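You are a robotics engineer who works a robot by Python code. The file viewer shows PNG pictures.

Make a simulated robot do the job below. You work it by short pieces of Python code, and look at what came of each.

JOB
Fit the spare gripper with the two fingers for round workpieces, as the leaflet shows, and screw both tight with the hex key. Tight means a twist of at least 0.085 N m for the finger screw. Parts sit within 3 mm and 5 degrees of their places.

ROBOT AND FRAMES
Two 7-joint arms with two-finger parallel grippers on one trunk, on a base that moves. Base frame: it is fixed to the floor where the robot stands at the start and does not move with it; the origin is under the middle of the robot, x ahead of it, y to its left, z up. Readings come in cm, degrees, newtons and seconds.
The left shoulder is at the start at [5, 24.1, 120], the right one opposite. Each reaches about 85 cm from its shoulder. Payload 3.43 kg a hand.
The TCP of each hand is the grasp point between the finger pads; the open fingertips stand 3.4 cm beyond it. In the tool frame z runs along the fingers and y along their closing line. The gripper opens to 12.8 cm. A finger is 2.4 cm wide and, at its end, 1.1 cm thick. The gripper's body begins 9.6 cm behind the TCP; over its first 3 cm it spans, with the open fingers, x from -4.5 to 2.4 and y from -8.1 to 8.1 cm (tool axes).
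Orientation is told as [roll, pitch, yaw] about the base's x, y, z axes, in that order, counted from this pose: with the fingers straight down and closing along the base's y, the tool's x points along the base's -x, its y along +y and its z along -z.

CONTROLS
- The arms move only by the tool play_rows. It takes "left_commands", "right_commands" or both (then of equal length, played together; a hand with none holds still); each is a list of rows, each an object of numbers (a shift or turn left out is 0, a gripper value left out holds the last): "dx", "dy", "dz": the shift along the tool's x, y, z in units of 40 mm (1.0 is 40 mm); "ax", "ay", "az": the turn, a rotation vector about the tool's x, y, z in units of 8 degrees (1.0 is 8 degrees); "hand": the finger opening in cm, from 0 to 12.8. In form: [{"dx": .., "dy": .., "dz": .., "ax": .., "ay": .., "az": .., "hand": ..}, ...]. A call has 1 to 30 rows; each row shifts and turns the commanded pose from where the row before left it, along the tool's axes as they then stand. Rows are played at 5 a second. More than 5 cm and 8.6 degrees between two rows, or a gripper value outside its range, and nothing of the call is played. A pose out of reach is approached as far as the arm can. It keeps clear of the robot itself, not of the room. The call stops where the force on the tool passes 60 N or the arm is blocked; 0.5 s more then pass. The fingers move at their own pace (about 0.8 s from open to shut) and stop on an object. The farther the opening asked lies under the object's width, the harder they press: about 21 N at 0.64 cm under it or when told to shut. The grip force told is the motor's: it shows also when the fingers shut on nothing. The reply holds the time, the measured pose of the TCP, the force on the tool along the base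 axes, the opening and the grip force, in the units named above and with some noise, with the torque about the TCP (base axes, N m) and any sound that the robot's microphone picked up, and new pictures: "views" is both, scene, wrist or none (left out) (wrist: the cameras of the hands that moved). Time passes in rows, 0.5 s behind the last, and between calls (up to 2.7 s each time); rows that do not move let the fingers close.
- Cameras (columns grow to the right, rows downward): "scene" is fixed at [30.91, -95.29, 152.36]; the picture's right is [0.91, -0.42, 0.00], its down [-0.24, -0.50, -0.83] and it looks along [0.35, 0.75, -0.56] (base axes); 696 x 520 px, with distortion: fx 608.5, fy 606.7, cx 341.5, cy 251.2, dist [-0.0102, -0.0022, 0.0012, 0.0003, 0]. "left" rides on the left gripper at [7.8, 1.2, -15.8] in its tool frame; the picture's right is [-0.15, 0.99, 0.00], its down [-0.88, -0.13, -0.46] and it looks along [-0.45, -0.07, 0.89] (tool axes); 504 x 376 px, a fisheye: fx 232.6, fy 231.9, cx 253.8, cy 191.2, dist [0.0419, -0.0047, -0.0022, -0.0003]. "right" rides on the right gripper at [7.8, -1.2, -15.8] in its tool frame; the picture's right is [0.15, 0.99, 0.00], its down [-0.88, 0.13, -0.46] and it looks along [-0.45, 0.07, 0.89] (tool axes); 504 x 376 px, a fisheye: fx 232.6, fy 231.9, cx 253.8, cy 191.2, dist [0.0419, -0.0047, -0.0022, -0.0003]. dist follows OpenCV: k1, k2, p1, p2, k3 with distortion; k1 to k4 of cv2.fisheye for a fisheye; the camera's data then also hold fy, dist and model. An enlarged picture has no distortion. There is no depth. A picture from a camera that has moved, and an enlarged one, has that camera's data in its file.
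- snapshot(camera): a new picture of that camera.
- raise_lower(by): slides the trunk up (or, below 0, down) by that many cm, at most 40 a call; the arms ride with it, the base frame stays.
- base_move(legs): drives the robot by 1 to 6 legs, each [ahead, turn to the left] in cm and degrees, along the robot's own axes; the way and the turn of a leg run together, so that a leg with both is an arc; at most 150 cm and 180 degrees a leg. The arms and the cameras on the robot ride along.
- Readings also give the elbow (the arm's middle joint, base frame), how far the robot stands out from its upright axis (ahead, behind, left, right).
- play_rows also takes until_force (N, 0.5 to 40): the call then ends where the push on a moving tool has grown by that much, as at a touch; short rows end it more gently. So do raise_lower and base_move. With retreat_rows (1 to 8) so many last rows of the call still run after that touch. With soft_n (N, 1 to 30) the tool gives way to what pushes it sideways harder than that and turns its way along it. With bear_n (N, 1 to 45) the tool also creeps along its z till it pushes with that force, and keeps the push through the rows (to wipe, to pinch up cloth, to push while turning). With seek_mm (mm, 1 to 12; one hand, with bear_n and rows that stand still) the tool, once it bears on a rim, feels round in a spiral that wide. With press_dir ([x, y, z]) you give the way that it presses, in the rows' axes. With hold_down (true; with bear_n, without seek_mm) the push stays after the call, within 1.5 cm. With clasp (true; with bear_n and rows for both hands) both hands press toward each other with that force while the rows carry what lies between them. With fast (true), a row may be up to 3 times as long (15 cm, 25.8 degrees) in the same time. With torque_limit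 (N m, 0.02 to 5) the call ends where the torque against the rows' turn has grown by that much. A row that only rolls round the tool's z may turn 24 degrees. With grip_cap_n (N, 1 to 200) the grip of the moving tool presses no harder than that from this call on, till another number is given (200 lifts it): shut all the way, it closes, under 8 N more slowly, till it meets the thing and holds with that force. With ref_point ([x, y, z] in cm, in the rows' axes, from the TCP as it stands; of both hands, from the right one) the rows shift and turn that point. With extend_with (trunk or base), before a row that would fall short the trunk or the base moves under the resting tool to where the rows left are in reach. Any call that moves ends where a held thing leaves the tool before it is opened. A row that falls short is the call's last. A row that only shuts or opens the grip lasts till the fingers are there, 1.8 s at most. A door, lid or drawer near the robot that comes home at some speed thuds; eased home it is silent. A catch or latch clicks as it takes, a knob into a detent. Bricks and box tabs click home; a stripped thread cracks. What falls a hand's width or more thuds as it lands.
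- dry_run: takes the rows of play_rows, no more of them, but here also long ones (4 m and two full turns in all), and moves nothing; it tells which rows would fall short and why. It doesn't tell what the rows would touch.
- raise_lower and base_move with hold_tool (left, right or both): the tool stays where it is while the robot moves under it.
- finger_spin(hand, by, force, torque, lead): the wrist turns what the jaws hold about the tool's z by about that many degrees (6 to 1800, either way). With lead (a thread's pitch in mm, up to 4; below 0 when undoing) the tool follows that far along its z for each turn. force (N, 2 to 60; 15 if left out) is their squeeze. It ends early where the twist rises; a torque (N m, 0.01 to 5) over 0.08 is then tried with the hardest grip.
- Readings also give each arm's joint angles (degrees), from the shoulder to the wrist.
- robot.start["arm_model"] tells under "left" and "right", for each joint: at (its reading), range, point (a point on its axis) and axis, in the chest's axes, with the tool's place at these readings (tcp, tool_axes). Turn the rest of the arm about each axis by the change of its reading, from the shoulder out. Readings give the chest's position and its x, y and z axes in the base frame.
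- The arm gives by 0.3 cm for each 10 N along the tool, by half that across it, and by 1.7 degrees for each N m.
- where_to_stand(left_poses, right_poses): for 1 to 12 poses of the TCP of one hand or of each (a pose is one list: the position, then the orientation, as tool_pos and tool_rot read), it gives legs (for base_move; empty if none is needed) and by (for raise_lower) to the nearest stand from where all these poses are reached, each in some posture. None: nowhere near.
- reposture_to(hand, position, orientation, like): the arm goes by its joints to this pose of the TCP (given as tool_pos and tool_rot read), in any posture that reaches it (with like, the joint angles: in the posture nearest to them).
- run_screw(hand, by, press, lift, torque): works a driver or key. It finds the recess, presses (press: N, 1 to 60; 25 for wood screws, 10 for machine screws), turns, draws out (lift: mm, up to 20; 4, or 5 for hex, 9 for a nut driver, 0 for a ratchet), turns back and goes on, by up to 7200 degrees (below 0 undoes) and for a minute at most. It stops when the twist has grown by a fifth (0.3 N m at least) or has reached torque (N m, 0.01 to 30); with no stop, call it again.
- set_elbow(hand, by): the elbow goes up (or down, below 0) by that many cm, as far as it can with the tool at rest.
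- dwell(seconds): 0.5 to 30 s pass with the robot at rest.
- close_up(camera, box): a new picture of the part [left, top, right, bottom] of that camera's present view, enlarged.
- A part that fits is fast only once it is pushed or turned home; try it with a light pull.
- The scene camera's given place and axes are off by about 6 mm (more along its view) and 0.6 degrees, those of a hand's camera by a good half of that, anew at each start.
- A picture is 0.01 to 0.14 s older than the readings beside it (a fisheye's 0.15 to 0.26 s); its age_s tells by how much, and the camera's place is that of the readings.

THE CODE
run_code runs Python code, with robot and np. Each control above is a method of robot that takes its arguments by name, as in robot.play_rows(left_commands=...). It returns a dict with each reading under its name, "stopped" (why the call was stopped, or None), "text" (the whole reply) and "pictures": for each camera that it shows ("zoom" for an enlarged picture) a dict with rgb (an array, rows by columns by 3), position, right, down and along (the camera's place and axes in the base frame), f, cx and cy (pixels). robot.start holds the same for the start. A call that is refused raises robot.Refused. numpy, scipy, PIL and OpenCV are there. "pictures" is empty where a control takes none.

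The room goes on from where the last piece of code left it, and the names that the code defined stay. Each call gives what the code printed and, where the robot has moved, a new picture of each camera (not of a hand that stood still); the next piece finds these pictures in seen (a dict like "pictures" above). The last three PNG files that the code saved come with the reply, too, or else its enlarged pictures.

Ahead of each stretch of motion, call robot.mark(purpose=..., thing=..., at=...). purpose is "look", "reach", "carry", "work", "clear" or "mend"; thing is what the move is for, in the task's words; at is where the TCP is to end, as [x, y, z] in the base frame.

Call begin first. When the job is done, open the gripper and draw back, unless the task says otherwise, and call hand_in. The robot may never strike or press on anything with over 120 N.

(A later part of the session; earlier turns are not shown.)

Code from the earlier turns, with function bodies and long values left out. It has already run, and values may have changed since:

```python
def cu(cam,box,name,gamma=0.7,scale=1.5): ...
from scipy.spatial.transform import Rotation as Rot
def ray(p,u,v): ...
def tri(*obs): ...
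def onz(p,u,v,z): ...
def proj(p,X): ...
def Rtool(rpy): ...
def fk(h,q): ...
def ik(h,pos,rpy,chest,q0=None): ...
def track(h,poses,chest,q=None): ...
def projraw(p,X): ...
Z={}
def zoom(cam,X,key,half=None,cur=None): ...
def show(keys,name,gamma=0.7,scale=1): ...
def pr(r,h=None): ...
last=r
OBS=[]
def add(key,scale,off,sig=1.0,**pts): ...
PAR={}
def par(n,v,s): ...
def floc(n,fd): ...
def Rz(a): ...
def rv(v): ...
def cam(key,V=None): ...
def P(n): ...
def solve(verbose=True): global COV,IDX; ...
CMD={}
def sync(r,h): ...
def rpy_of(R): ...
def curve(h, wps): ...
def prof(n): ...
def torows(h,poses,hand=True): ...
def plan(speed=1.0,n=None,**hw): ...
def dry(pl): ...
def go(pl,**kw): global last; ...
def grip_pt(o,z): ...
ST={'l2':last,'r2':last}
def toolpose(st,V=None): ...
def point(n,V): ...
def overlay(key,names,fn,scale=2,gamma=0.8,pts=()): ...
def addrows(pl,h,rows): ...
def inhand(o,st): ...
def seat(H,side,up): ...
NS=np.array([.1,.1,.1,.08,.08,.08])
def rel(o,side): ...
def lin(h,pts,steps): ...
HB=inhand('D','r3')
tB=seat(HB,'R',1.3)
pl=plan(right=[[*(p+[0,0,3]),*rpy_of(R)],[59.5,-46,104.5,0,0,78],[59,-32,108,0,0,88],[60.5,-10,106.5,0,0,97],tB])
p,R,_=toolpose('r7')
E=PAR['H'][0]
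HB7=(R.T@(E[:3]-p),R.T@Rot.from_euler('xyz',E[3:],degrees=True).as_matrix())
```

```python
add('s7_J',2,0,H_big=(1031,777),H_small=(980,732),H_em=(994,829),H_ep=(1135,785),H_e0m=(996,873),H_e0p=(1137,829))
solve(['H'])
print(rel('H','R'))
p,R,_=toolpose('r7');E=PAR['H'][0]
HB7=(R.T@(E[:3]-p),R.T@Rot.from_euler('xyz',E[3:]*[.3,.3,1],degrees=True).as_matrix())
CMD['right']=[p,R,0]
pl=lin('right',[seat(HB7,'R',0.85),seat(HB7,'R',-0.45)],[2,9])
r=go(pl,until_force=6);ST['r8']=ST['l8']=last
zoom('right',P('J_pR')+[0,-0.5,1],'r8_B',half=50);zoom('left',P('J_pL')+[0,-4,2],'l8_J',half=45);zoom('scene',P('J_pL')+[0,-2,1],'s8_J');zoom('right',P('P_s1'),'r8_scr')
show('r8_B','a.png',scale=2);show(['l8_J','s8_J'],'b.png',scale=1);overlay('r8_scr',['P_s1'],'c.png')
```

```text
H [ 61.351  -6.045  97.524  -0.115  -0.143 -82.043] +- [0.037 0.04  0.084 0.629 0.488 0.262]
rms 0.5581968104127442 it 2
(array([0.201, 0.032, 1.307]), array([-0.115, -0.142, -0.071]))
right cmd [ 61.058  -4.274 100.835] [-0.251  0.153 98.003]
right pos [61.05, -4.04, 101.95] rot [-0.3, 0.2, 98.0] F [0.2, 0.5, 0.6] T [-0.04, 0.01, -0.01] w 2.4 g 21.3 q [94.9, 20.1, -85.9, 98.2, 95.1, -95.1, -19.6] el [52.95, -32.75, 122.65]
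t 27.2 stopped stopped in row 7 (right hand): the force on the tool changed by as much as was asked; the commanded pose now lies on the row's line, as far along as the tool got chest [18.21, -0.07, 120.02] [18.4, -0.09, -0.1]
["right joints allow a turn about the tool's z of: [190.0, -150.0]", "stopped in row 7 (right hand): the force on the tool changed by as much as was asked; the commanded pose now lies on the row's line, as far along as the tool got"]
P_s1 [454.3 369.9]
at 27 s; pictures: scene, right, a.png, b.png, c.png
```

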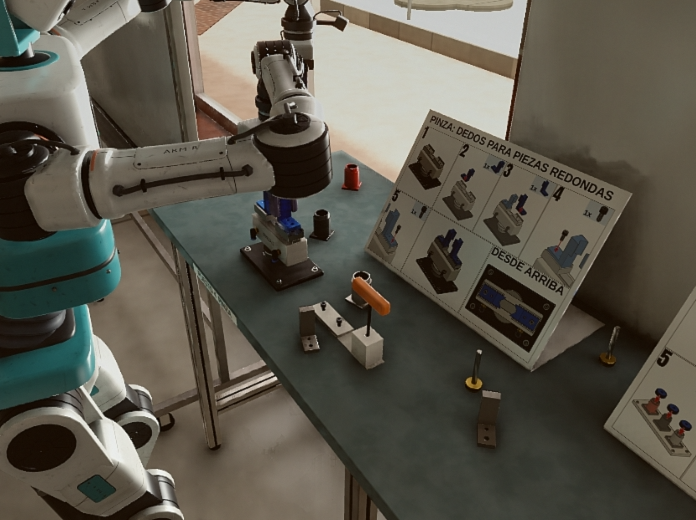

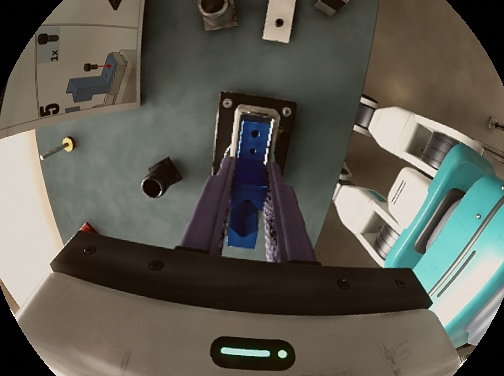

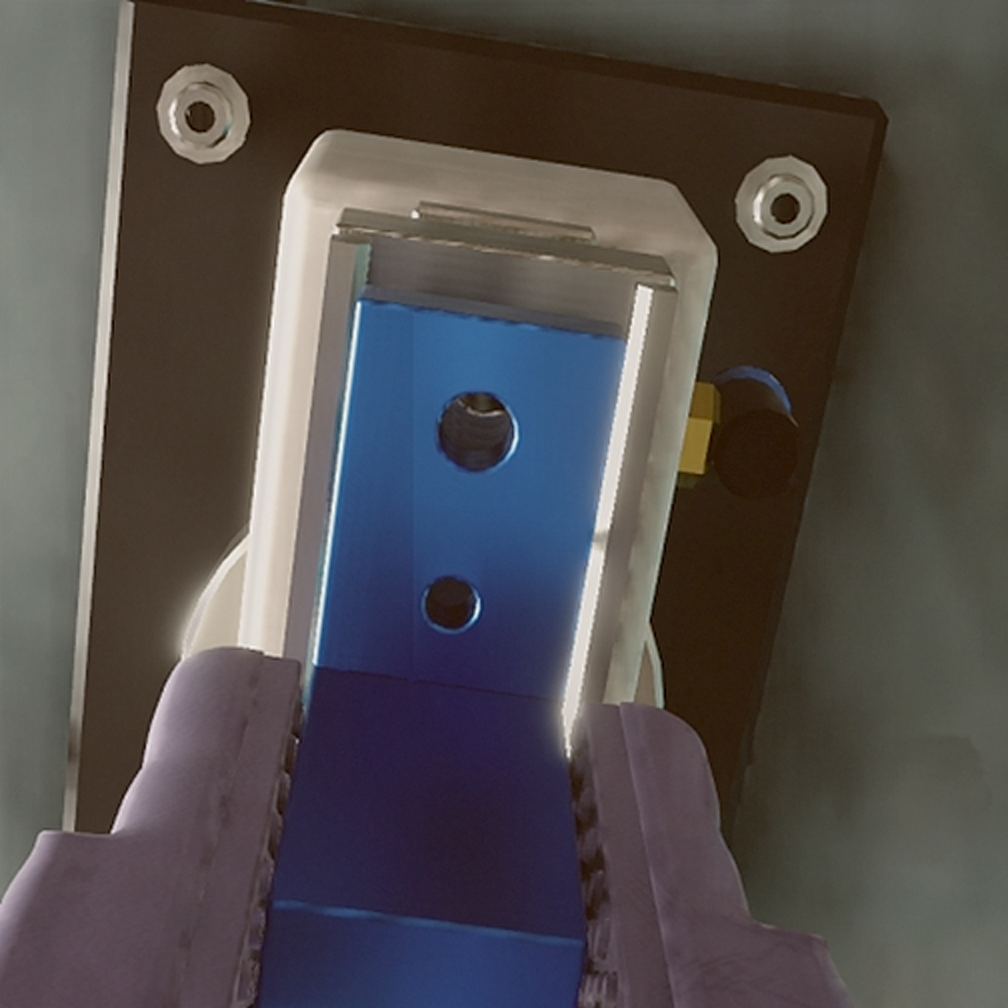

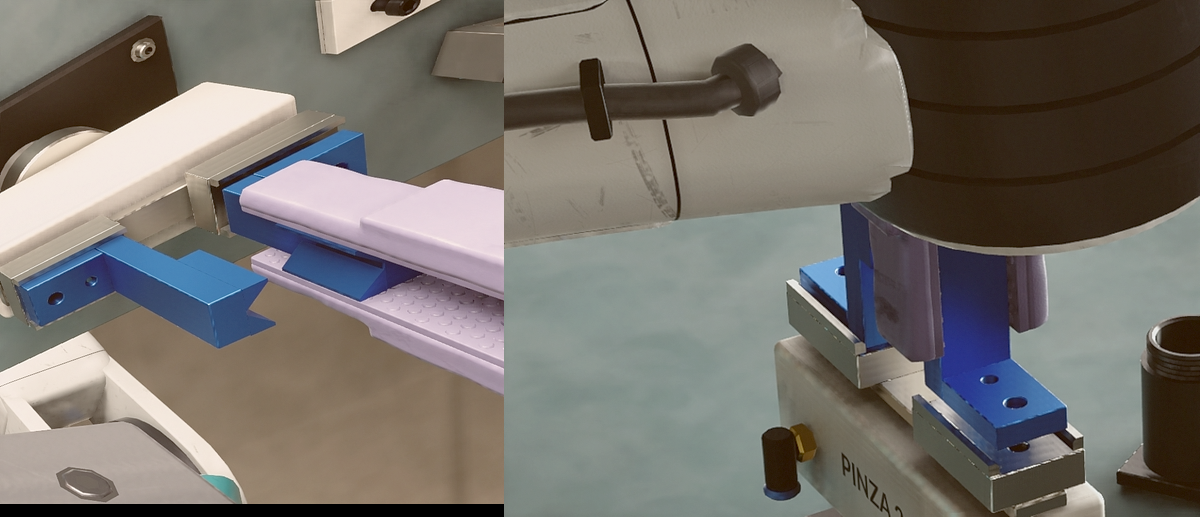

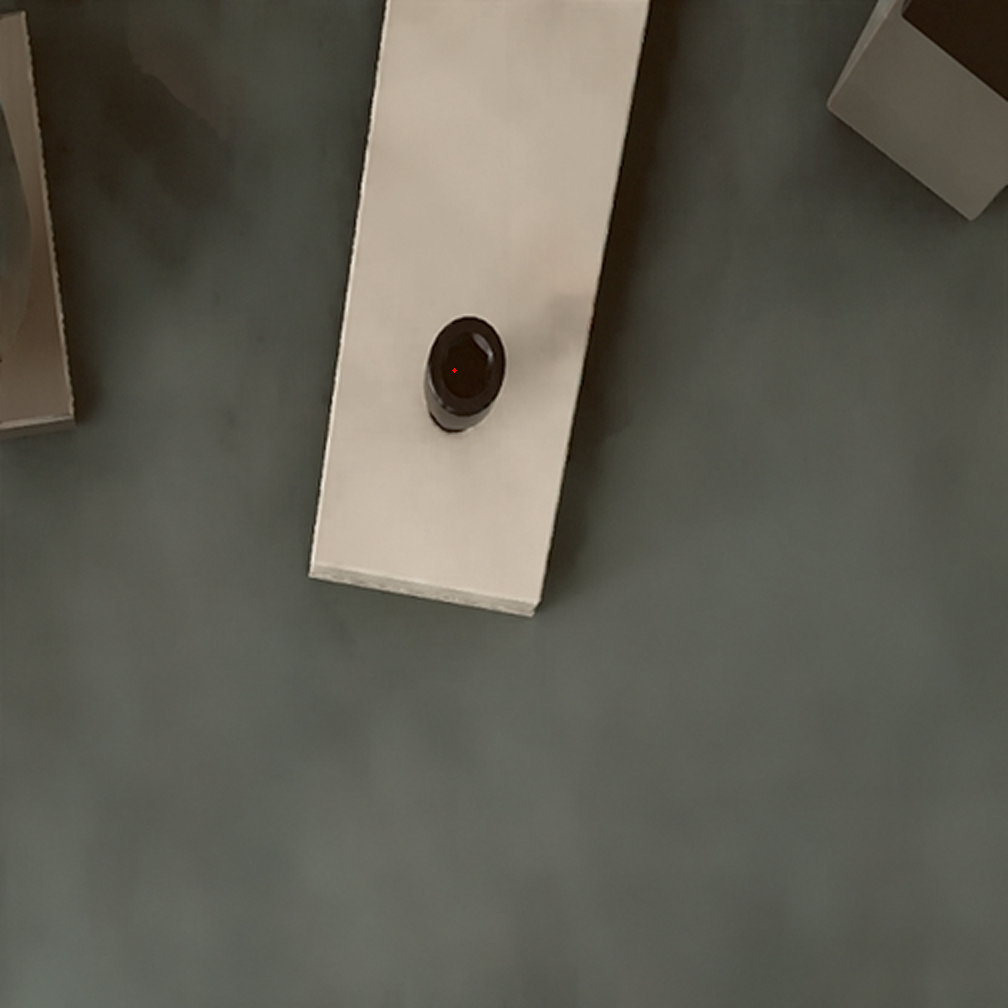

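```python
par('I',[61.3,-5.7,96.8,0,0,-82],5);par('n_l8',np.zeros(6),NS);par('n_r8',np.zeros(6),NS)
add('r8_B',2,0,I_big=(478,431),I_small=(451,604),I_ep=(358,298),I_em=(629,339),I_bp=(313,665),P_bbr=(199,117),P_bfr=(785,207),T_r8m=(300,661),T_r8p=(582,703))
add('r8_scr',2,0,P_s1=(467,366),P_hpp=(311,564),P_hpm=(541,601))
add('s8_J',1,504,I_big=(1015,402),I_small=(989,380),I_em=(996,428),I_ep=(1066,406),I_e0m=(997,450))
solve(['I','n_r8','P_s1','P_s2','P_hpp'])
print(rel('I','R'));p,R,_=toolpose('r8');print(p,rpy_of(R))
overlay('s8_J',['I_big','I_small','I_em','I_ep','I_e0m','I_e0p','I_i0m'],'a.png')
```

```text
P_hpp [ 63.486 -17.132  86.803] +- [0.039 0.043 0.089]
P_s1 [ 62.179 -19.334  88.209] +- [0.038 0.043 0.086]
P_s2 [ 62.873 -24.289  88.232] +- [0.043 0.048 0.088]
I [ 61.301  -5.733  96.901   0.172  -0.436 -82.122] +- [0.038 0.046 0.087 0.966 0.754 0.299]
n_r8 [ 0.023 -0.06  -0.049  0.202 -0.177 -0.095] +- [0.04  0.046 0.062 0.051 0.054 0.066]
rms 0.5643121120642708 it 5
(array([-0.115,  0.022,  0.681]), array([ 0.171, -0.437, -0.157]))
[ 61.073  -4.1   101.901] [-0.503  0.024 97.904]
I_big [1022.4  805.7]
I_small [970.5 760.4]
I_em [983.5 856.5]
I_ep [1125.5  811.9]
I_e0m [986.  900.1]
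I_e0p [1127.5  855.2]
I_i0m [841.5 770.3]
at 27 s; pictures: a.png
```

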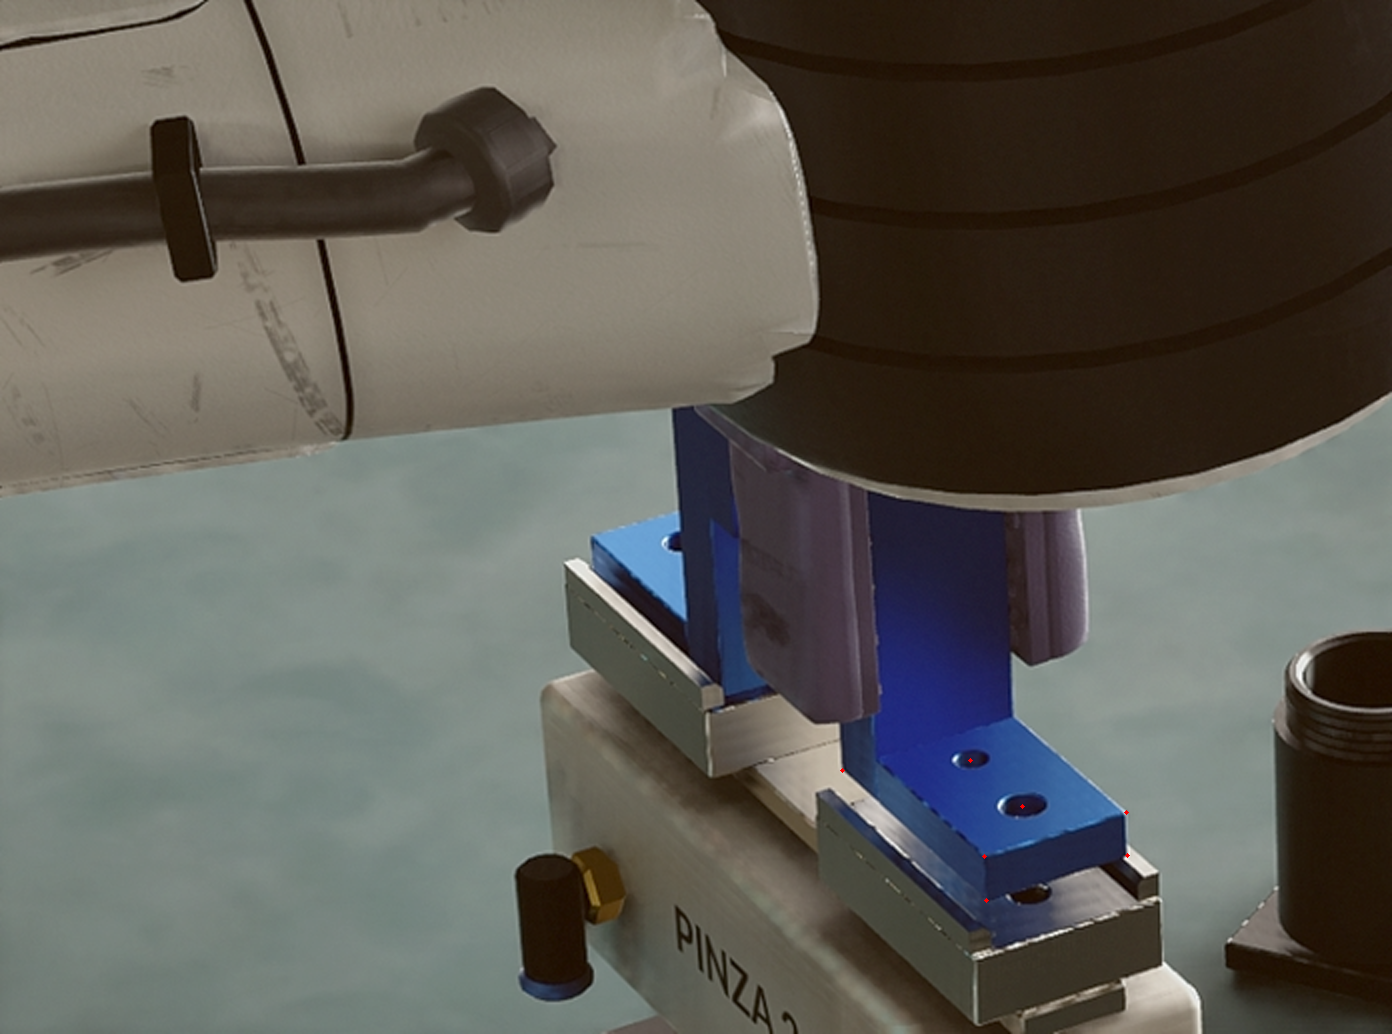

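```python
NS=np.array([.1,.1,.1,.17,.17,.17])
for k in PAR:
    if k.startswith('n_'): PAR[k][2]=NS
add('l8_J',1,0,P_bbr=(146,50))
solve(['c_left','c_right','I','J','P_s1','P_s2','P_hpp']+[k for k in PAR if k.startswith('n_')])
print(rel('I','R'),rel('H','R'),rel('F','L'))
OBS.pop()
show('l8_J','a.png',scale=2)
```

```text
c_left [-0.296 -0.052  0.605 -0.137 -0.064  0.017] +- [0.035 0.057 0.086 0.095 0.089 0.089]
c_right [ 0.473 -0.128  0.579  0.036 -0.116  0.047] +- [0.038 0.058 0.084 0.106 0.107 0.094]
J [60.727 -1.88  96.218 98.018  5.592  4.001  0.548] +- [0.036 0.039 0.082 0.125 0.014 0.013 0.019]
n_l1 [-0.031  0.142  0.157  0.09   0.133  0.023] +- [0.068 0.065 0.06  0.093 0.101 0.084]
n_r1 [-0.079 -0.07  -0.027 -0.016  0.16  -0.031] +- [0.067 0.064 0.053 0.098 0.111 0.094]
P_hpp [ 63.476 -17.121  86.79 ] +- [0.041 0.047 0.089]
P_s1 [ 62.168 -19.324  88.196] +- [0.04  0.047 0.087]
P_s2 [ 62.862 -24.281  88.22 ] +- [0.044 0.052 0.089]
n_l0 [ 0.045  0.039 -0.087  0.051 -0.026  0.153] +- [0.089 0.086 0.086 0.116 0.112 0.127]
n_r0 [-0.018 -0.02   0.01  -0.032  0.074 -0.09 ] +- [0.082 0.086 0.082 0.114 0.114 0.113]
n_l2 [ 0.011 -0.119  0.043 -0.007 -0.127  0.017] +- [0.055 0.051 0.05  0.091 0.093 0.096]
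n_r2 [ 0.048  0.019  0.026 -0.106  0.089 -0.033] +- [0.059 0.062 0.056 0.082 0.089 0.124]
n_l3 [-0.053  0.074 -0.062  0.026  0.104  0.03 ] +- [0.055 0.057 0.071 0.104 0.104 0.156]
n_r3 [ 0.074 -0.035  0.028  0.125  0.021 -0.015] +- [0.059 0.062 0.059 0.083 0.1   0.145]
n_l4 [ 0.09  -0.047  0.063 -0.076 -0.053 -0.07 ] +- [0.058 0.073 0.052 0.131 0.122 0.117]
n_l6 [-0.045 -0.044 -0.079  0.076  0.048  0.001] +- [0.079 0.069 0.072 0.101 0.122 0.118]
n_l7 [-0.003  0.051 -0.038  0.048 -0.013 -0.076] +- [0.081 0.075 0.074 0.11  0.123 0.126]
n_r7 [ 0.011  0.077  0.029 -0.044  0.135  0.123] +- [0.04  0.046 0.07  0.084 0.093 0.13 ]
I [ 61.285  -5.742  96.909   0.165  -0.418 -82.114] +- [0.04  0.049 0.087 0.966 0.754 0.309]
n_l8 [-0.009  0.015 -0.007  0.037  0.011 -0.025] +- [0.088 0.09  0.094 0.124 0.136 0.149]
n_r8 [-0.012 -0.086 -0.049  0.282 -0.226 -0.122] +- [0.042 0.049 0.063 0.085 0.089 0.107]
rms 0.5450887732146706 it 1
(array([-0.1  ,  0.014,  0.691]), array([ 0.164, -0.419, -0.131])) (array([0.198, 0.035, 1.306]), array([-0.095, -0.09 ,  0.009])) (array([ 0.004, -0.037,  0.023]), array([-0.037, -0.1  , -0.313]))
at 27 s; pictures: a.png
```

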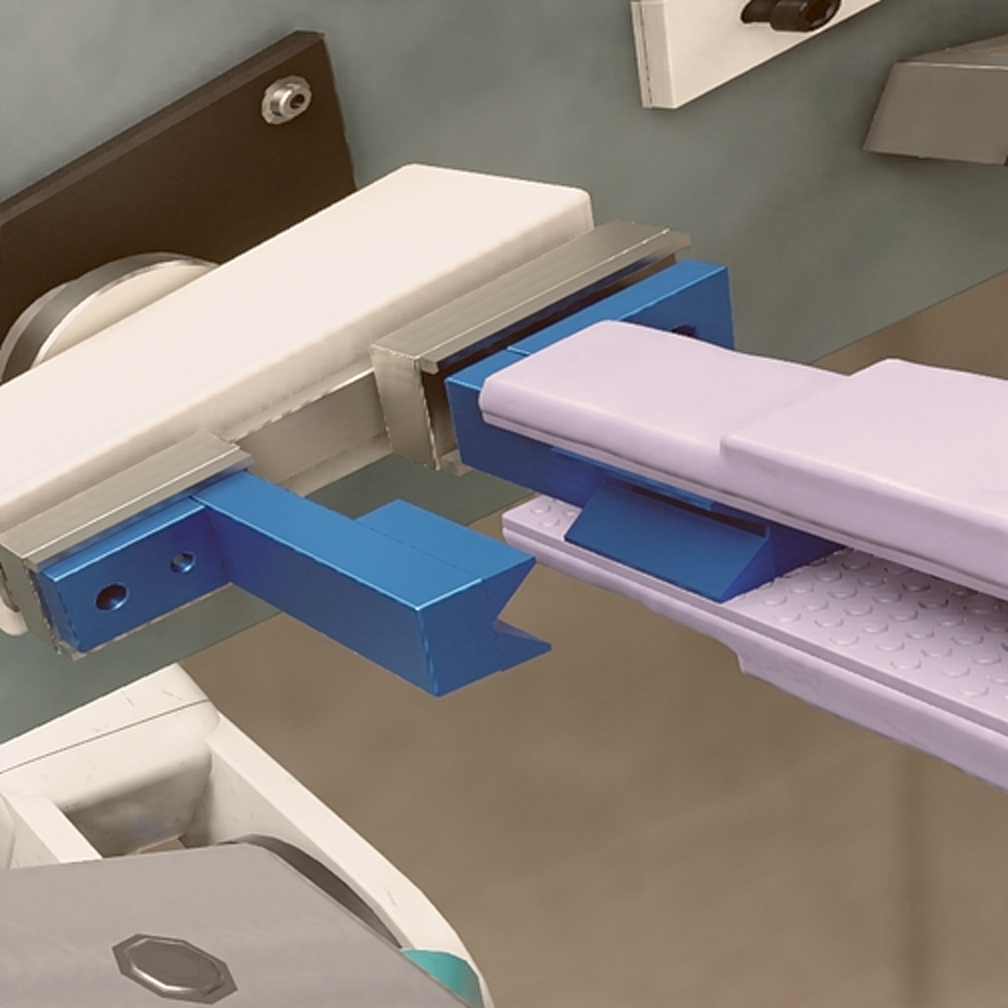

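```python
add('l8_J',2,0,I_e0p=(686,260),I_ep=(727,267),I_i0p=(446,379),I_i0m=(461,463),F_big=(111,597),F_small=(182,562),F_tm=(417,608),F_tp=(437,696),F_vm=(535,557),F_vp=(551,648),P_bbr=(297,99))
solve(['I','n_r8'])
print(rel('I','R'),rel('H','R'),rel('F','L'))
for st in ('r7','r8'):
    p,R,_=toolpose(st);print(p,rpy_of(R),ST[st]['right_tool_rot'],Z[st+'_B']['along'],Z[st+'_B']['position'],cam(st+'_B')['position'])
    q=ST[st]['right_joint angles'];pp,RR,_=fk('right',q);print('fk',pp+ST[st]['chest position'],rpy_of(RR),ST[st]['chest axes'])
```

```text
I [ 61.297  -5.683  96.859  -0.02   -0.307 -82.158] +- [0.038 0.044 0.084 0.734 0.506 0.272]
n_r8 [ 0.011 -0.045 -0.016  0.243 -0.195 -0.177] +- [0.041 0.046 0.062 0.084 0.087 0.105]
rms 0.5576966007118193 it 2
(array([-0.163,  0.042,  0.638]), array([-0.021, -0.307, -0.182])) (array([0.195, 0.038, 1.309]), array([-0.01 ,  0.006, -0.006])) (array([-0.001, -0.028,  0.027]), array([-0.019, -0.161, -0.31 ]))
[ 61.112  -4.447 102.588] [-0.176  0.224 98.054] [-0.3, 0.2, 97.9] [-0.122  0.435 -0.892] [ 63.34 -11.93 118.48] [ 62.851 -11.825 117.935]
fk [ 61.066  -4.464 102.583] [-0.365  0.202 98.06 ] [[1.0, 0.0, 0.0], [0.0, 1.0, 0.0001], [0.0, -0.0001, 1.0]]
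[ 61.061  -4.085 101.934] [-0.526 -0.014 97.822] [-0.3, 0.2, 98.0] [-0.124  0.436 -0.891] [ 63.18 -11.59 117.82] [ 62.699 -11.602 117.242]
fk [ 60.913  -4.145 101.93 ] [-0.262  0.144 98.079] [[1.0, 0.0, 0.0001], [0.0, 1.0, 0.0], [-0.0001, 0.0, 1.0]]
at 27 s; pictures: none, as the robot has not moved
```

```python
p,R,_=toolpose('r8');CMD['right']=[p,R,0]
u=Rz(PAR['J'][0][3]+180);q=p+u@[0.16,-0.04,0.02];e=rpy_of(R)
pl=lin('right',[[*q,*e],[*(q-[0,0,1.12]),*e]],[2,8])
r=go(pl,until_force=7);ST['r9']=ST['l9']=last
zoom('right',P('J_pR')+[0,-0.5,1],'r9_B',half=50);zoom('left',P('J_pL')+[0,-4,2],'l9_J',half=45);zoom('scene',P('J_pL')+[0,-2,1],'s9_J')
show('r9_B','a.png',scale=2);show(['l9_J','s9_J'],'b.png',scale=1)
```

```text
right cmd [ 61.044  -4.249 100.834] [-0.526 -0.014 97.822]
right pos [60.98, -4.26, 101.48] rot [-0.3, 0.1, 98.0] F [0.3, -0.6, 0.8] T [-0.01, -0.01, 0.02] w 2.4 g 21.2 q [94.2, 20.5, -86.1, 98.6, 94.4, -94.7, -19.6] el [53.21, -32.97, 122.39]
t 29.9 stopped stopped in row 10 (right hand): the force on the tool changed by as much as was asked; the commanded pose now lies on the row's line, as far along as the tool got chest [18.21, -0.07, 120.02] [18.4, -0.09, -0.1]
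["right joints allow a turn about the tool's z of: [190.0, -150.0]", "stopped in row 10 (right hand): the force on the tool changed by as much as was asked; the commanded pose now lies on the row's line, as far along as the tool got"]
at 30 s; pictures: scene, right, a.png, b.png
```

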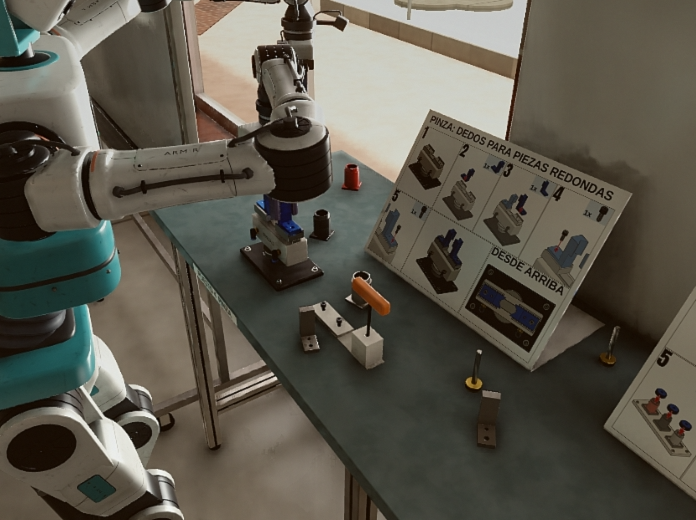

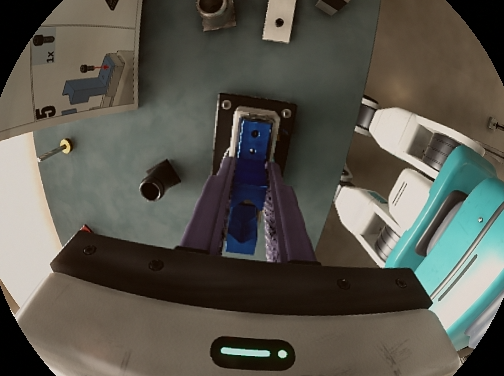

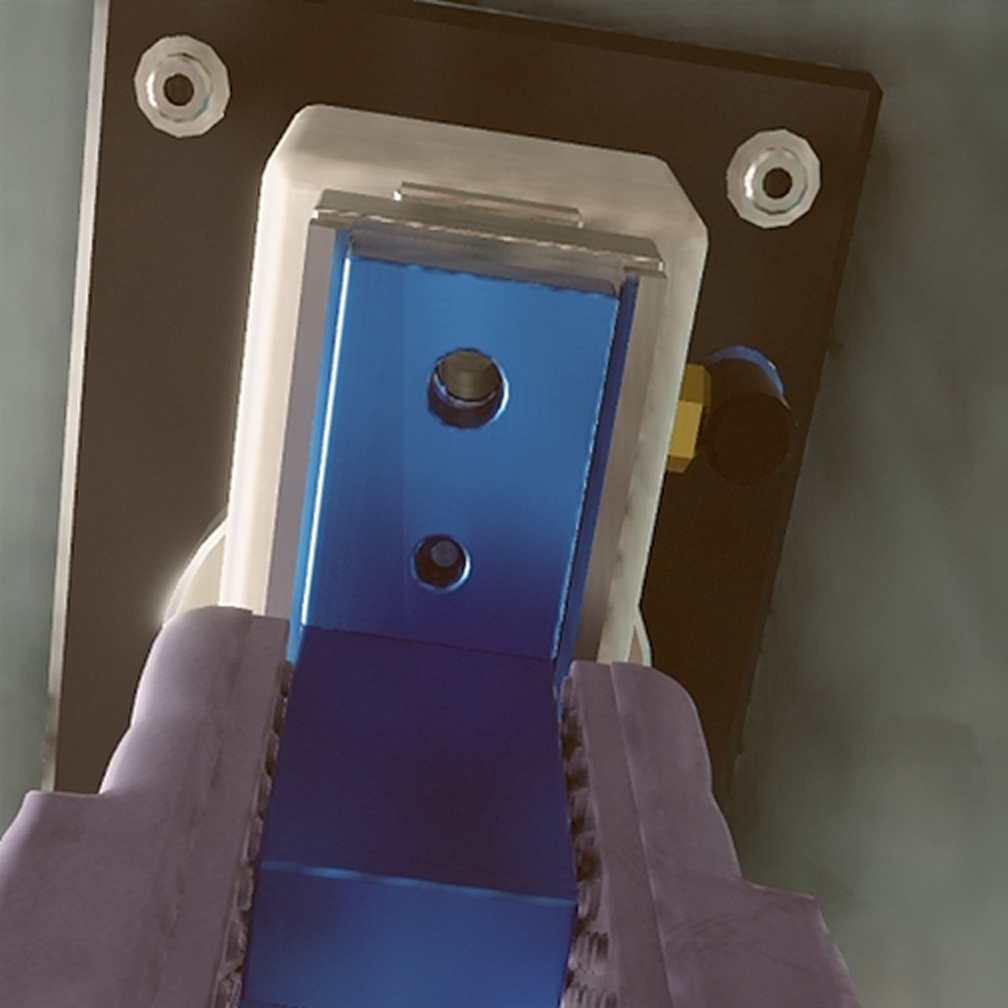

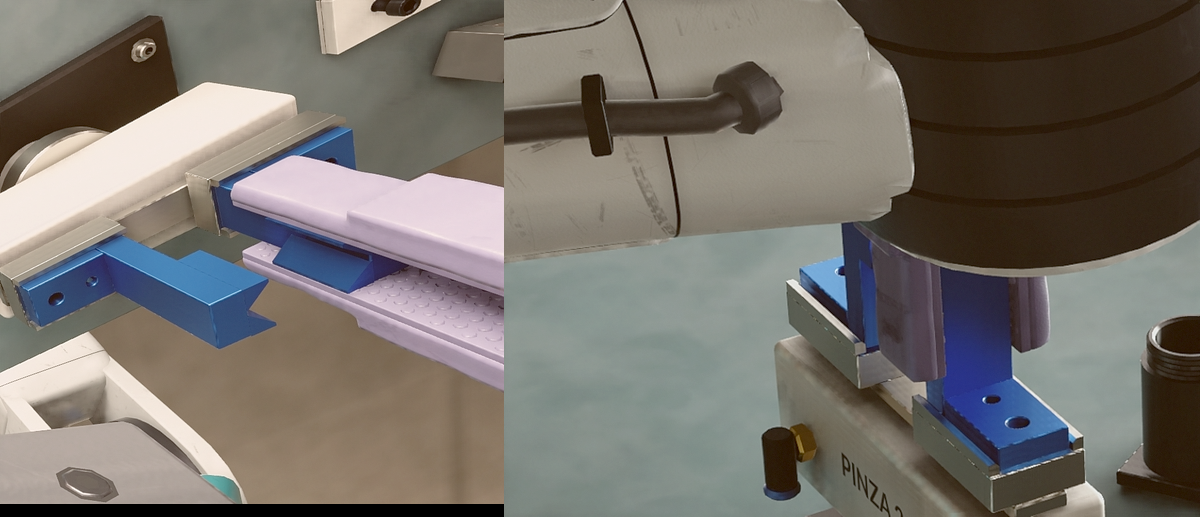

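```python
par('K',[61.3,-5.8,96.3,0,0,-82],np.array([5,5,5,.7,.7,5]));par('n_r9',np.zeros(6),NS)
add('r9_B',2,0,K_big=(468,389),K_small=(441,562),K_ep=(347,255),K_em=(619,296),K_bp=(303,624),K_bm=(556,659),P_bbr=(179,90),P_bfr=(777,182),J_pR=(443,554),T_r9m=(290,619),T_r9p=(571,662))
add('s9_J',1,504,K_big=(1017,422),K_small=(991,399),K_em=(998,448),K_ep=(1068,426))
solve(['K','n_r9','P_s1','P_s2','P_hpp'])
print(rel('K','R'))
p,R,_=toolpose('r9');print(p,rpy_of(R))
def prof(n):
    v=np.minimum(1,np.minimum(np.arange(1,n+1)/2.5,(np.arange(n,0,-1)/5.)**1.4));return np.cumsum(v)/v.sum(),v.sum()/v.max()
CMD['right']=[p,R,4.0];s1=P('P_s1');YW=98.0
pl=plan(speed=0.8,right=[[*(p+u@[3.5,0,1.2]),0,0,YW,4],[*(p+u@[8,0,1.2]),0,0,YW,4],[*(s1+u@[-1,0,10]),0,0,YW,2.4],[*(s1+[0,0,4.4]),0,0,YW,2.4]])
print(pl['right'][2]);print([r.get('hand') for r in pl['right'][0]])
```

```text
P_hpp [ 63.466 -17.12   86.769] +- [0.039 0.047 0.089]
P_s1 [ 62.155 -19.324  88.18 ] +- [0.039 0.047 0.086]
P_s2 [ 62.851 -24.281  88.202] +- [0.043 0.052 0.088]
K [ 61.277  -5.844  96.275  -0.047  -0.104 -81.824] +- [0.035 0.042 0.085 0.579 0.512 0.279]
n_r9 [ 0.083 -0.059  0.066  0.215  0.072  0.16 ] +- [0.039 0.044 0.065 0.08  0.09  0.127]
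rms 0.5648843901724733 it 3
(array([0.002, 0.008, 0.066]), array([-0.047, -0.104,  0.146]))
[ 61.063  -4.319 101.546] [-0.259 -0.123 98.16 ]
[[ 61.203  -5.313 102.049  -0.151  -0.072  98.093   4.   ]
 [ 61.501  -7.422 102.728  -0.004  -0.002  98.003   4.   ]
 [ 61.966 -10.189 102.746   0.      0.     98.      4.   ]
 [ 62.175 -12.977 102.663   0.      0.     98.      3.951]
 [ 62.111 -15.494 101.464   0.      0.     98.      3.329]
 [ 62.037 -17.529  99.545   0.      0.     98.      2.606]
 [ 62.025 -18.706  97.022   0.      0.     98.      2.4  ]
 [ 62.071 -19.137  95.016   0.      0.     98.      2.4  ]
 [ 62.115 -19.287  93.652   0.      0.     98.      2.4  ]
 [ 62.144 -19.321  92.875   0.      0.     98.      2.4  ]
 [ 62.155 -19.324  92.58    0.      0.     98.      2.4  ]]
[None, None, None, None, 3.3289238257997624, None, 2.4, None, None, None, None]
at 30 s; pictures: none, as the robot has not moved
```

```python
robot.mark(purpose='reach',thing='first finger screw',at=[float(s1[0]),float(s1[1]),90.8])
pl['right'][0].insert(0,{'hand':4.0})
r=go(pl);ST['r10']=ST['l10']=last
zoom('right',P('P_s1')+[0,-1.5,0],'r10_scr',half=46);zoom('left',P('J_pL')+[0,-4,2],'l10_J',half=45);zoom('scene',P('P_s1')+[0,-3,1],'s10_scr')
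overlay('r10_scr',['P_s1','P_s2','P_hpp','P_hpm','P_hmm','P_hmp'],'a.png');show('s10_scr','b.png',scale=2);show('l10_J','c.png',scale=2)
```

```text
right cmd [ 62.155 -19.324  92.58 ] [ 0.  0. 98.]
right pos [62.03, -19.35, 92.43] rot [0.2, 0.2, 98.1] F [0.4, -0.6, -0.1] T [-0.01, 0.03, 0.0] w 2.4 g 0.0 q [84.2, 45.2, -90.3, 107.3, 84.8, -87.5, -35.8] el [46.24, -44.55, 117.86]
t 32.9 stopped None chest [18.23, -0.07, 120.07] [18.4, -0.09, -0.1]
["right joints allow a turn about the tool's z of: [210.0, -130.0]"]
P_s1 [408.8 694.6]
P_s2 [496.6  91.2]
P_hpp [215.4 814.7]
P_hpm [548.3 858.2]
P_hmm [ 724.  -160.1]
P_hmp [ 330.1 -227.4]
at 33 s; pictures: scene, right, a.png, b.png, c.png
```

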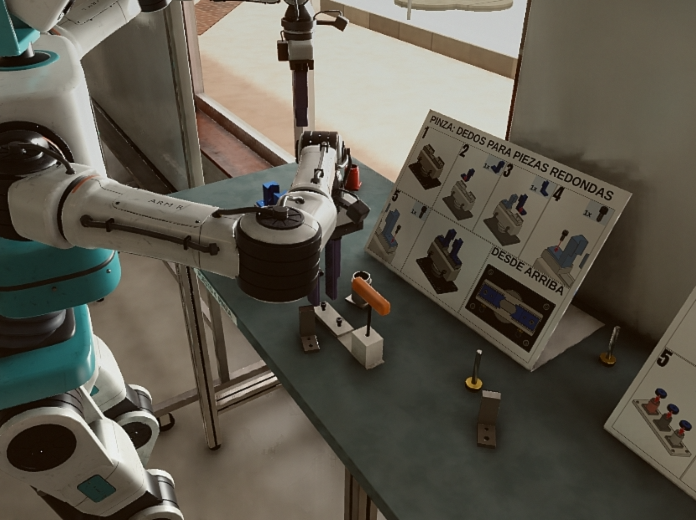

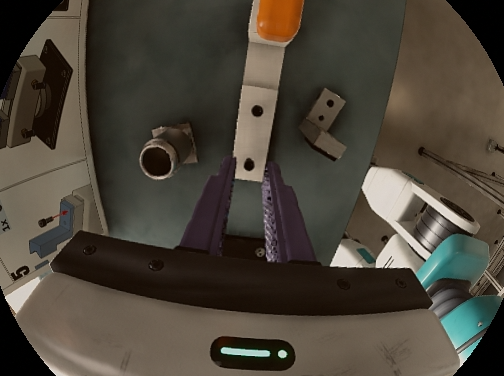

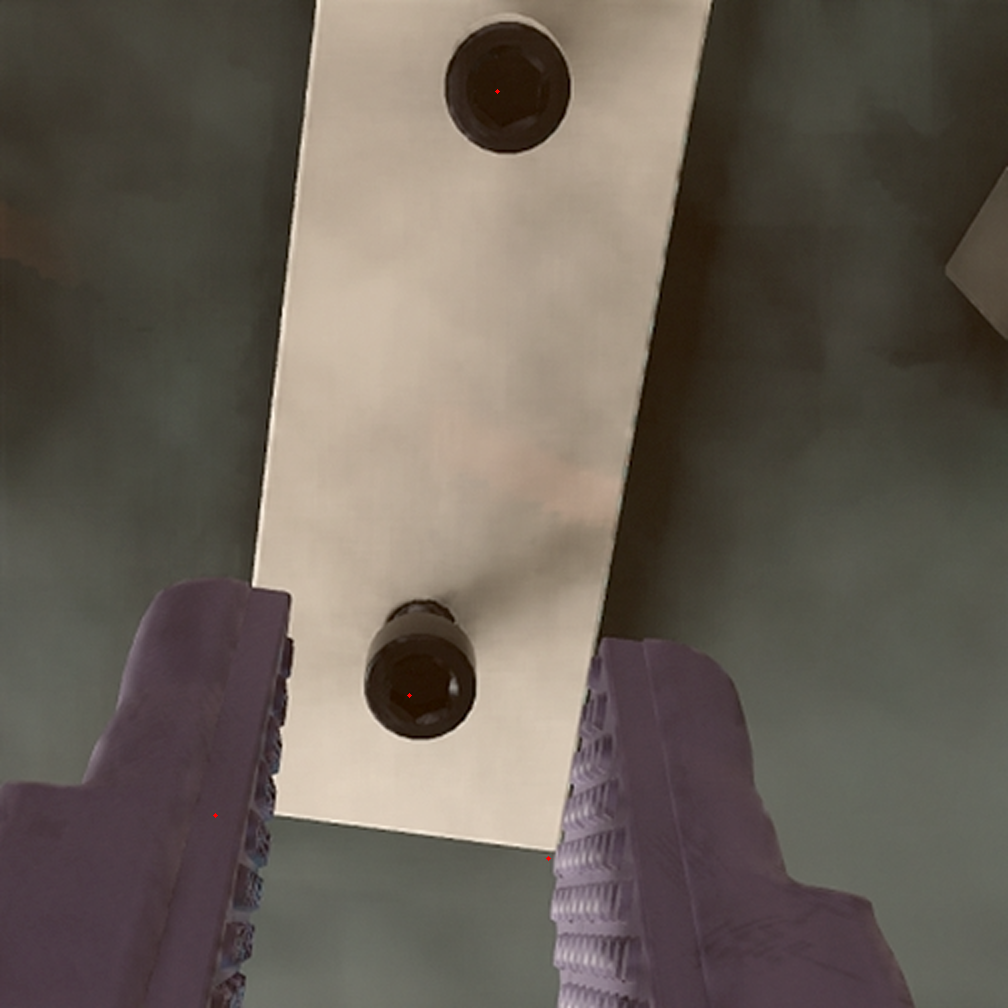

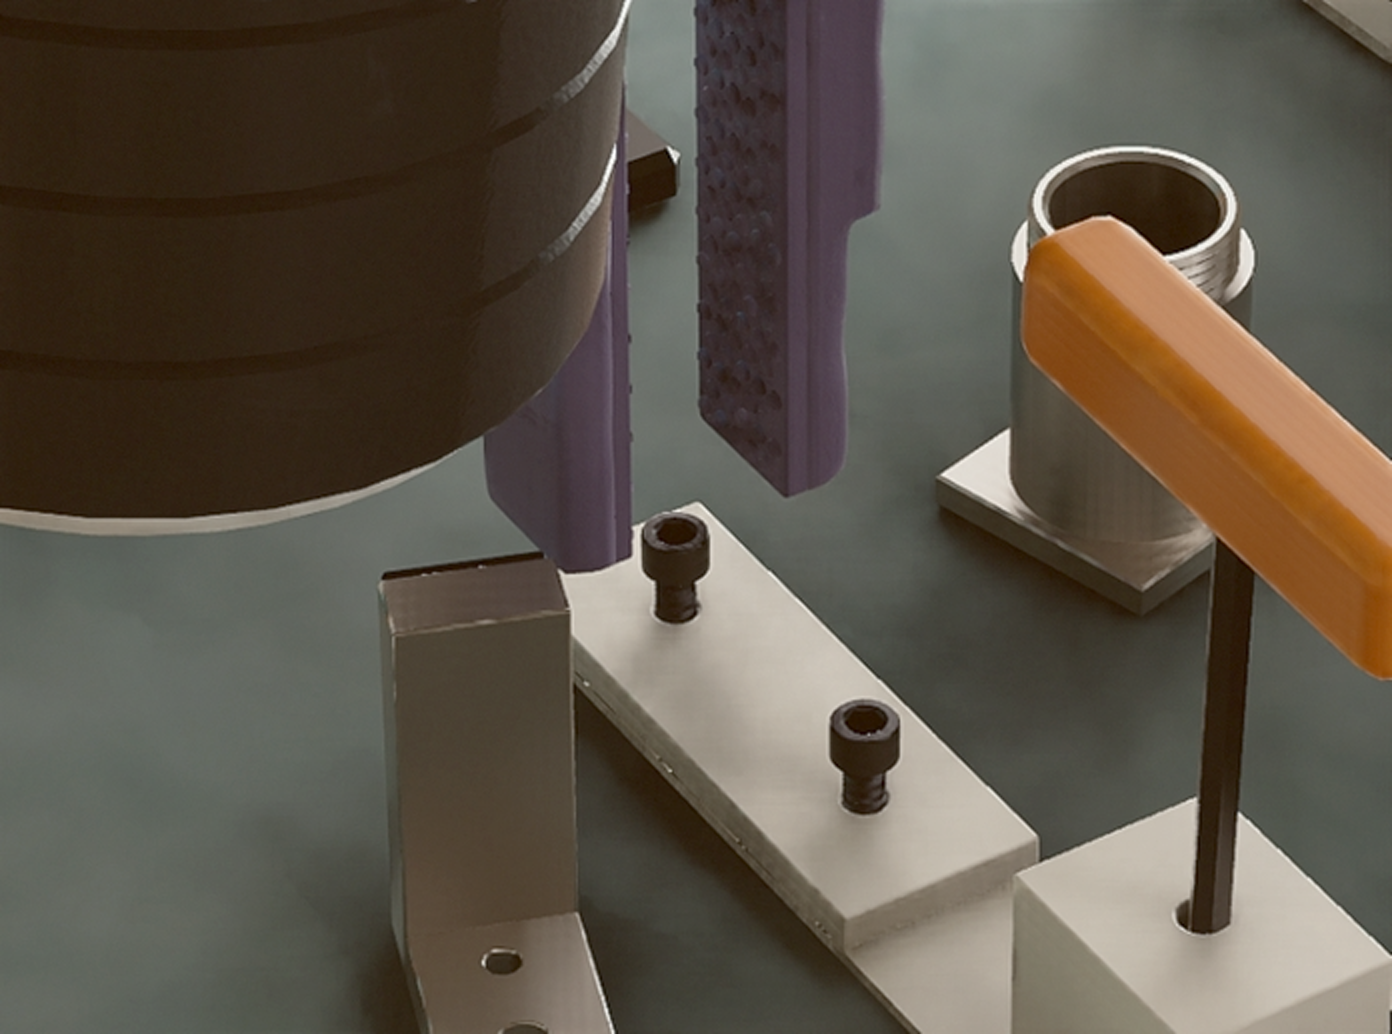

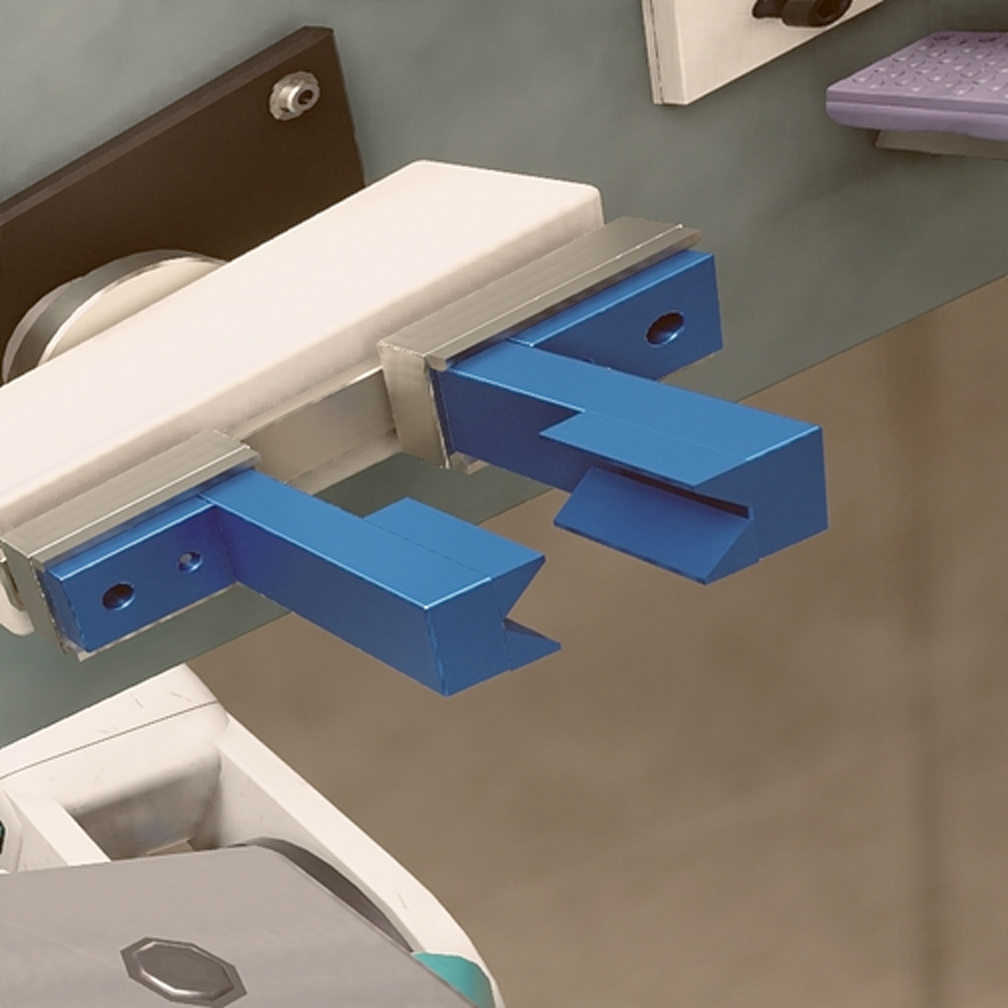

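```python
par('n_r10',np.zeros(6),NS);par('n_l10',np.zeros(6),NS);par('M',[61.3,-5.8,96.3,0,0,-82],np.array([5,5,5,.7,.7,5]))
add('r10_scr',2,0,P_s1=(420,686),P_s2=(507,87),T_r10m=(291,593),T_r10p=(603,639))
add('s10_scr',2,0,T_r10m=(788,497),T_r10p=(631,556),P_s1=(675,531),P_s2=(865,719))
add('l10_J',2,0,M_big=(665,328),M_ep=(713,254),M_em=(723,347),M_tp=(821,427),M_tm=(829,528),M_vp=(697,486),M_vm=(706,585),F_big=(118,596),F_small=(190,561),F_tm=(425,608),F_tp=(445,696),F_vm=(545,556),F_vp=(560,648),P_bbr=(305,96))
solve(['M','n_r10','P_s1','P_s2','P_hpp','tip','c_right'])
print(rel('M','R'),rel('F','L'))
p,R,_=toolpose('r10');print(p,rpy_of(R),R.T@(P('P_s1')-p))
```

```text
c_right [ 0.477 -0.077  0.534  0.122 -0.115  0.028] +- [0.036 0.055 0.079 0.099 0.103 0.089]
P_hpp [ 63.464 -17.137  86.806] +- [0.037 0.046 0.083]
P_s1 [ 62.161 -19.354  88.202] +- [0.035 0.045 0.079]
P_s2 [ 62.861 -24.292  88.228] +- [0.037 0.049 0.08 ]
tip [1.153 0.078 3.361] +- [0.041 0.006 0.058]
n_r10 [ 0.021  0.155 -0.045 -0.284 -0.137 -0.082] +- [0.037 0.041 0.054 0.077 0.093 0.144]
M [ 61.009  -6.174  95.94    0.29    0.256 -81.528] +- [0.176 0.209 0.215 0.386 0.209 0.477]
rms 0.5830581753954414 it 3
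(array([ 0.277, -0.298, -0.303]), array([0.289, 0.257, 0.441])) (array([-0.   , -0.027,  0.026]), array([ 0.012, -0.168, -0.329]))
[ 62.051 -19.195  92.385] [ 0.104  0.5   98.017] [ 0.137 -0.094  4.184]
at 33 s; pictures: none, as the robot has not moved
```

```python
pc=CMD['right'][0];pm=0.6*p+0.4*pc;CMD['right']=[pm,Rtool([0.05,0.25,98]),2.4];s1=P('P_s1')
pl=lin('right',[[s1[0],s1[1],91.4,0,0,YW],[s1[0],s1[1],90.8,0,0,YW]],[2,2])
addrows(pl,'right',[{'hand':0},{}])
r=go(pl);ST['r11']=last
zoom('right',P('P_s1')+[0,-1.5,0],'r11_scr',half=46);zoom('scene',P('P_s1')+[0,-3,1],'s11_scr')
overlay('r11_scr',['P_s1','P_s2'],'a.png',gamma=0.6);show('s11_scr','b.png',scale=2)
```

```text
right cmd [ 62.161 -19.354  90.8  ] [ 0.  0. 98.]
right pos [62.18, -19.39, 90.72] rot [0.1, -0.1, 98.1] F [-0.1, 0.6, 0.9] T [0.04, -0.02, 0.04] w 0.84 g 21.3 q [82.3, 45.4, -90.9, 106.9, 83.0, -85.4, -36.2] el [46.53, -44.7, 116.98]
t 34.8 stopped None chest [18.22, -0.07, 120.07] [18.4, -0.09, -0.1]
["right joints allow a turn about the tool's z of: [210.0, -130.0]"]
P_s1 [397.4 708.9]
P_s2 [493.9  65. ]
at 35 s; pictures: scene, right, a.png, b.png
```

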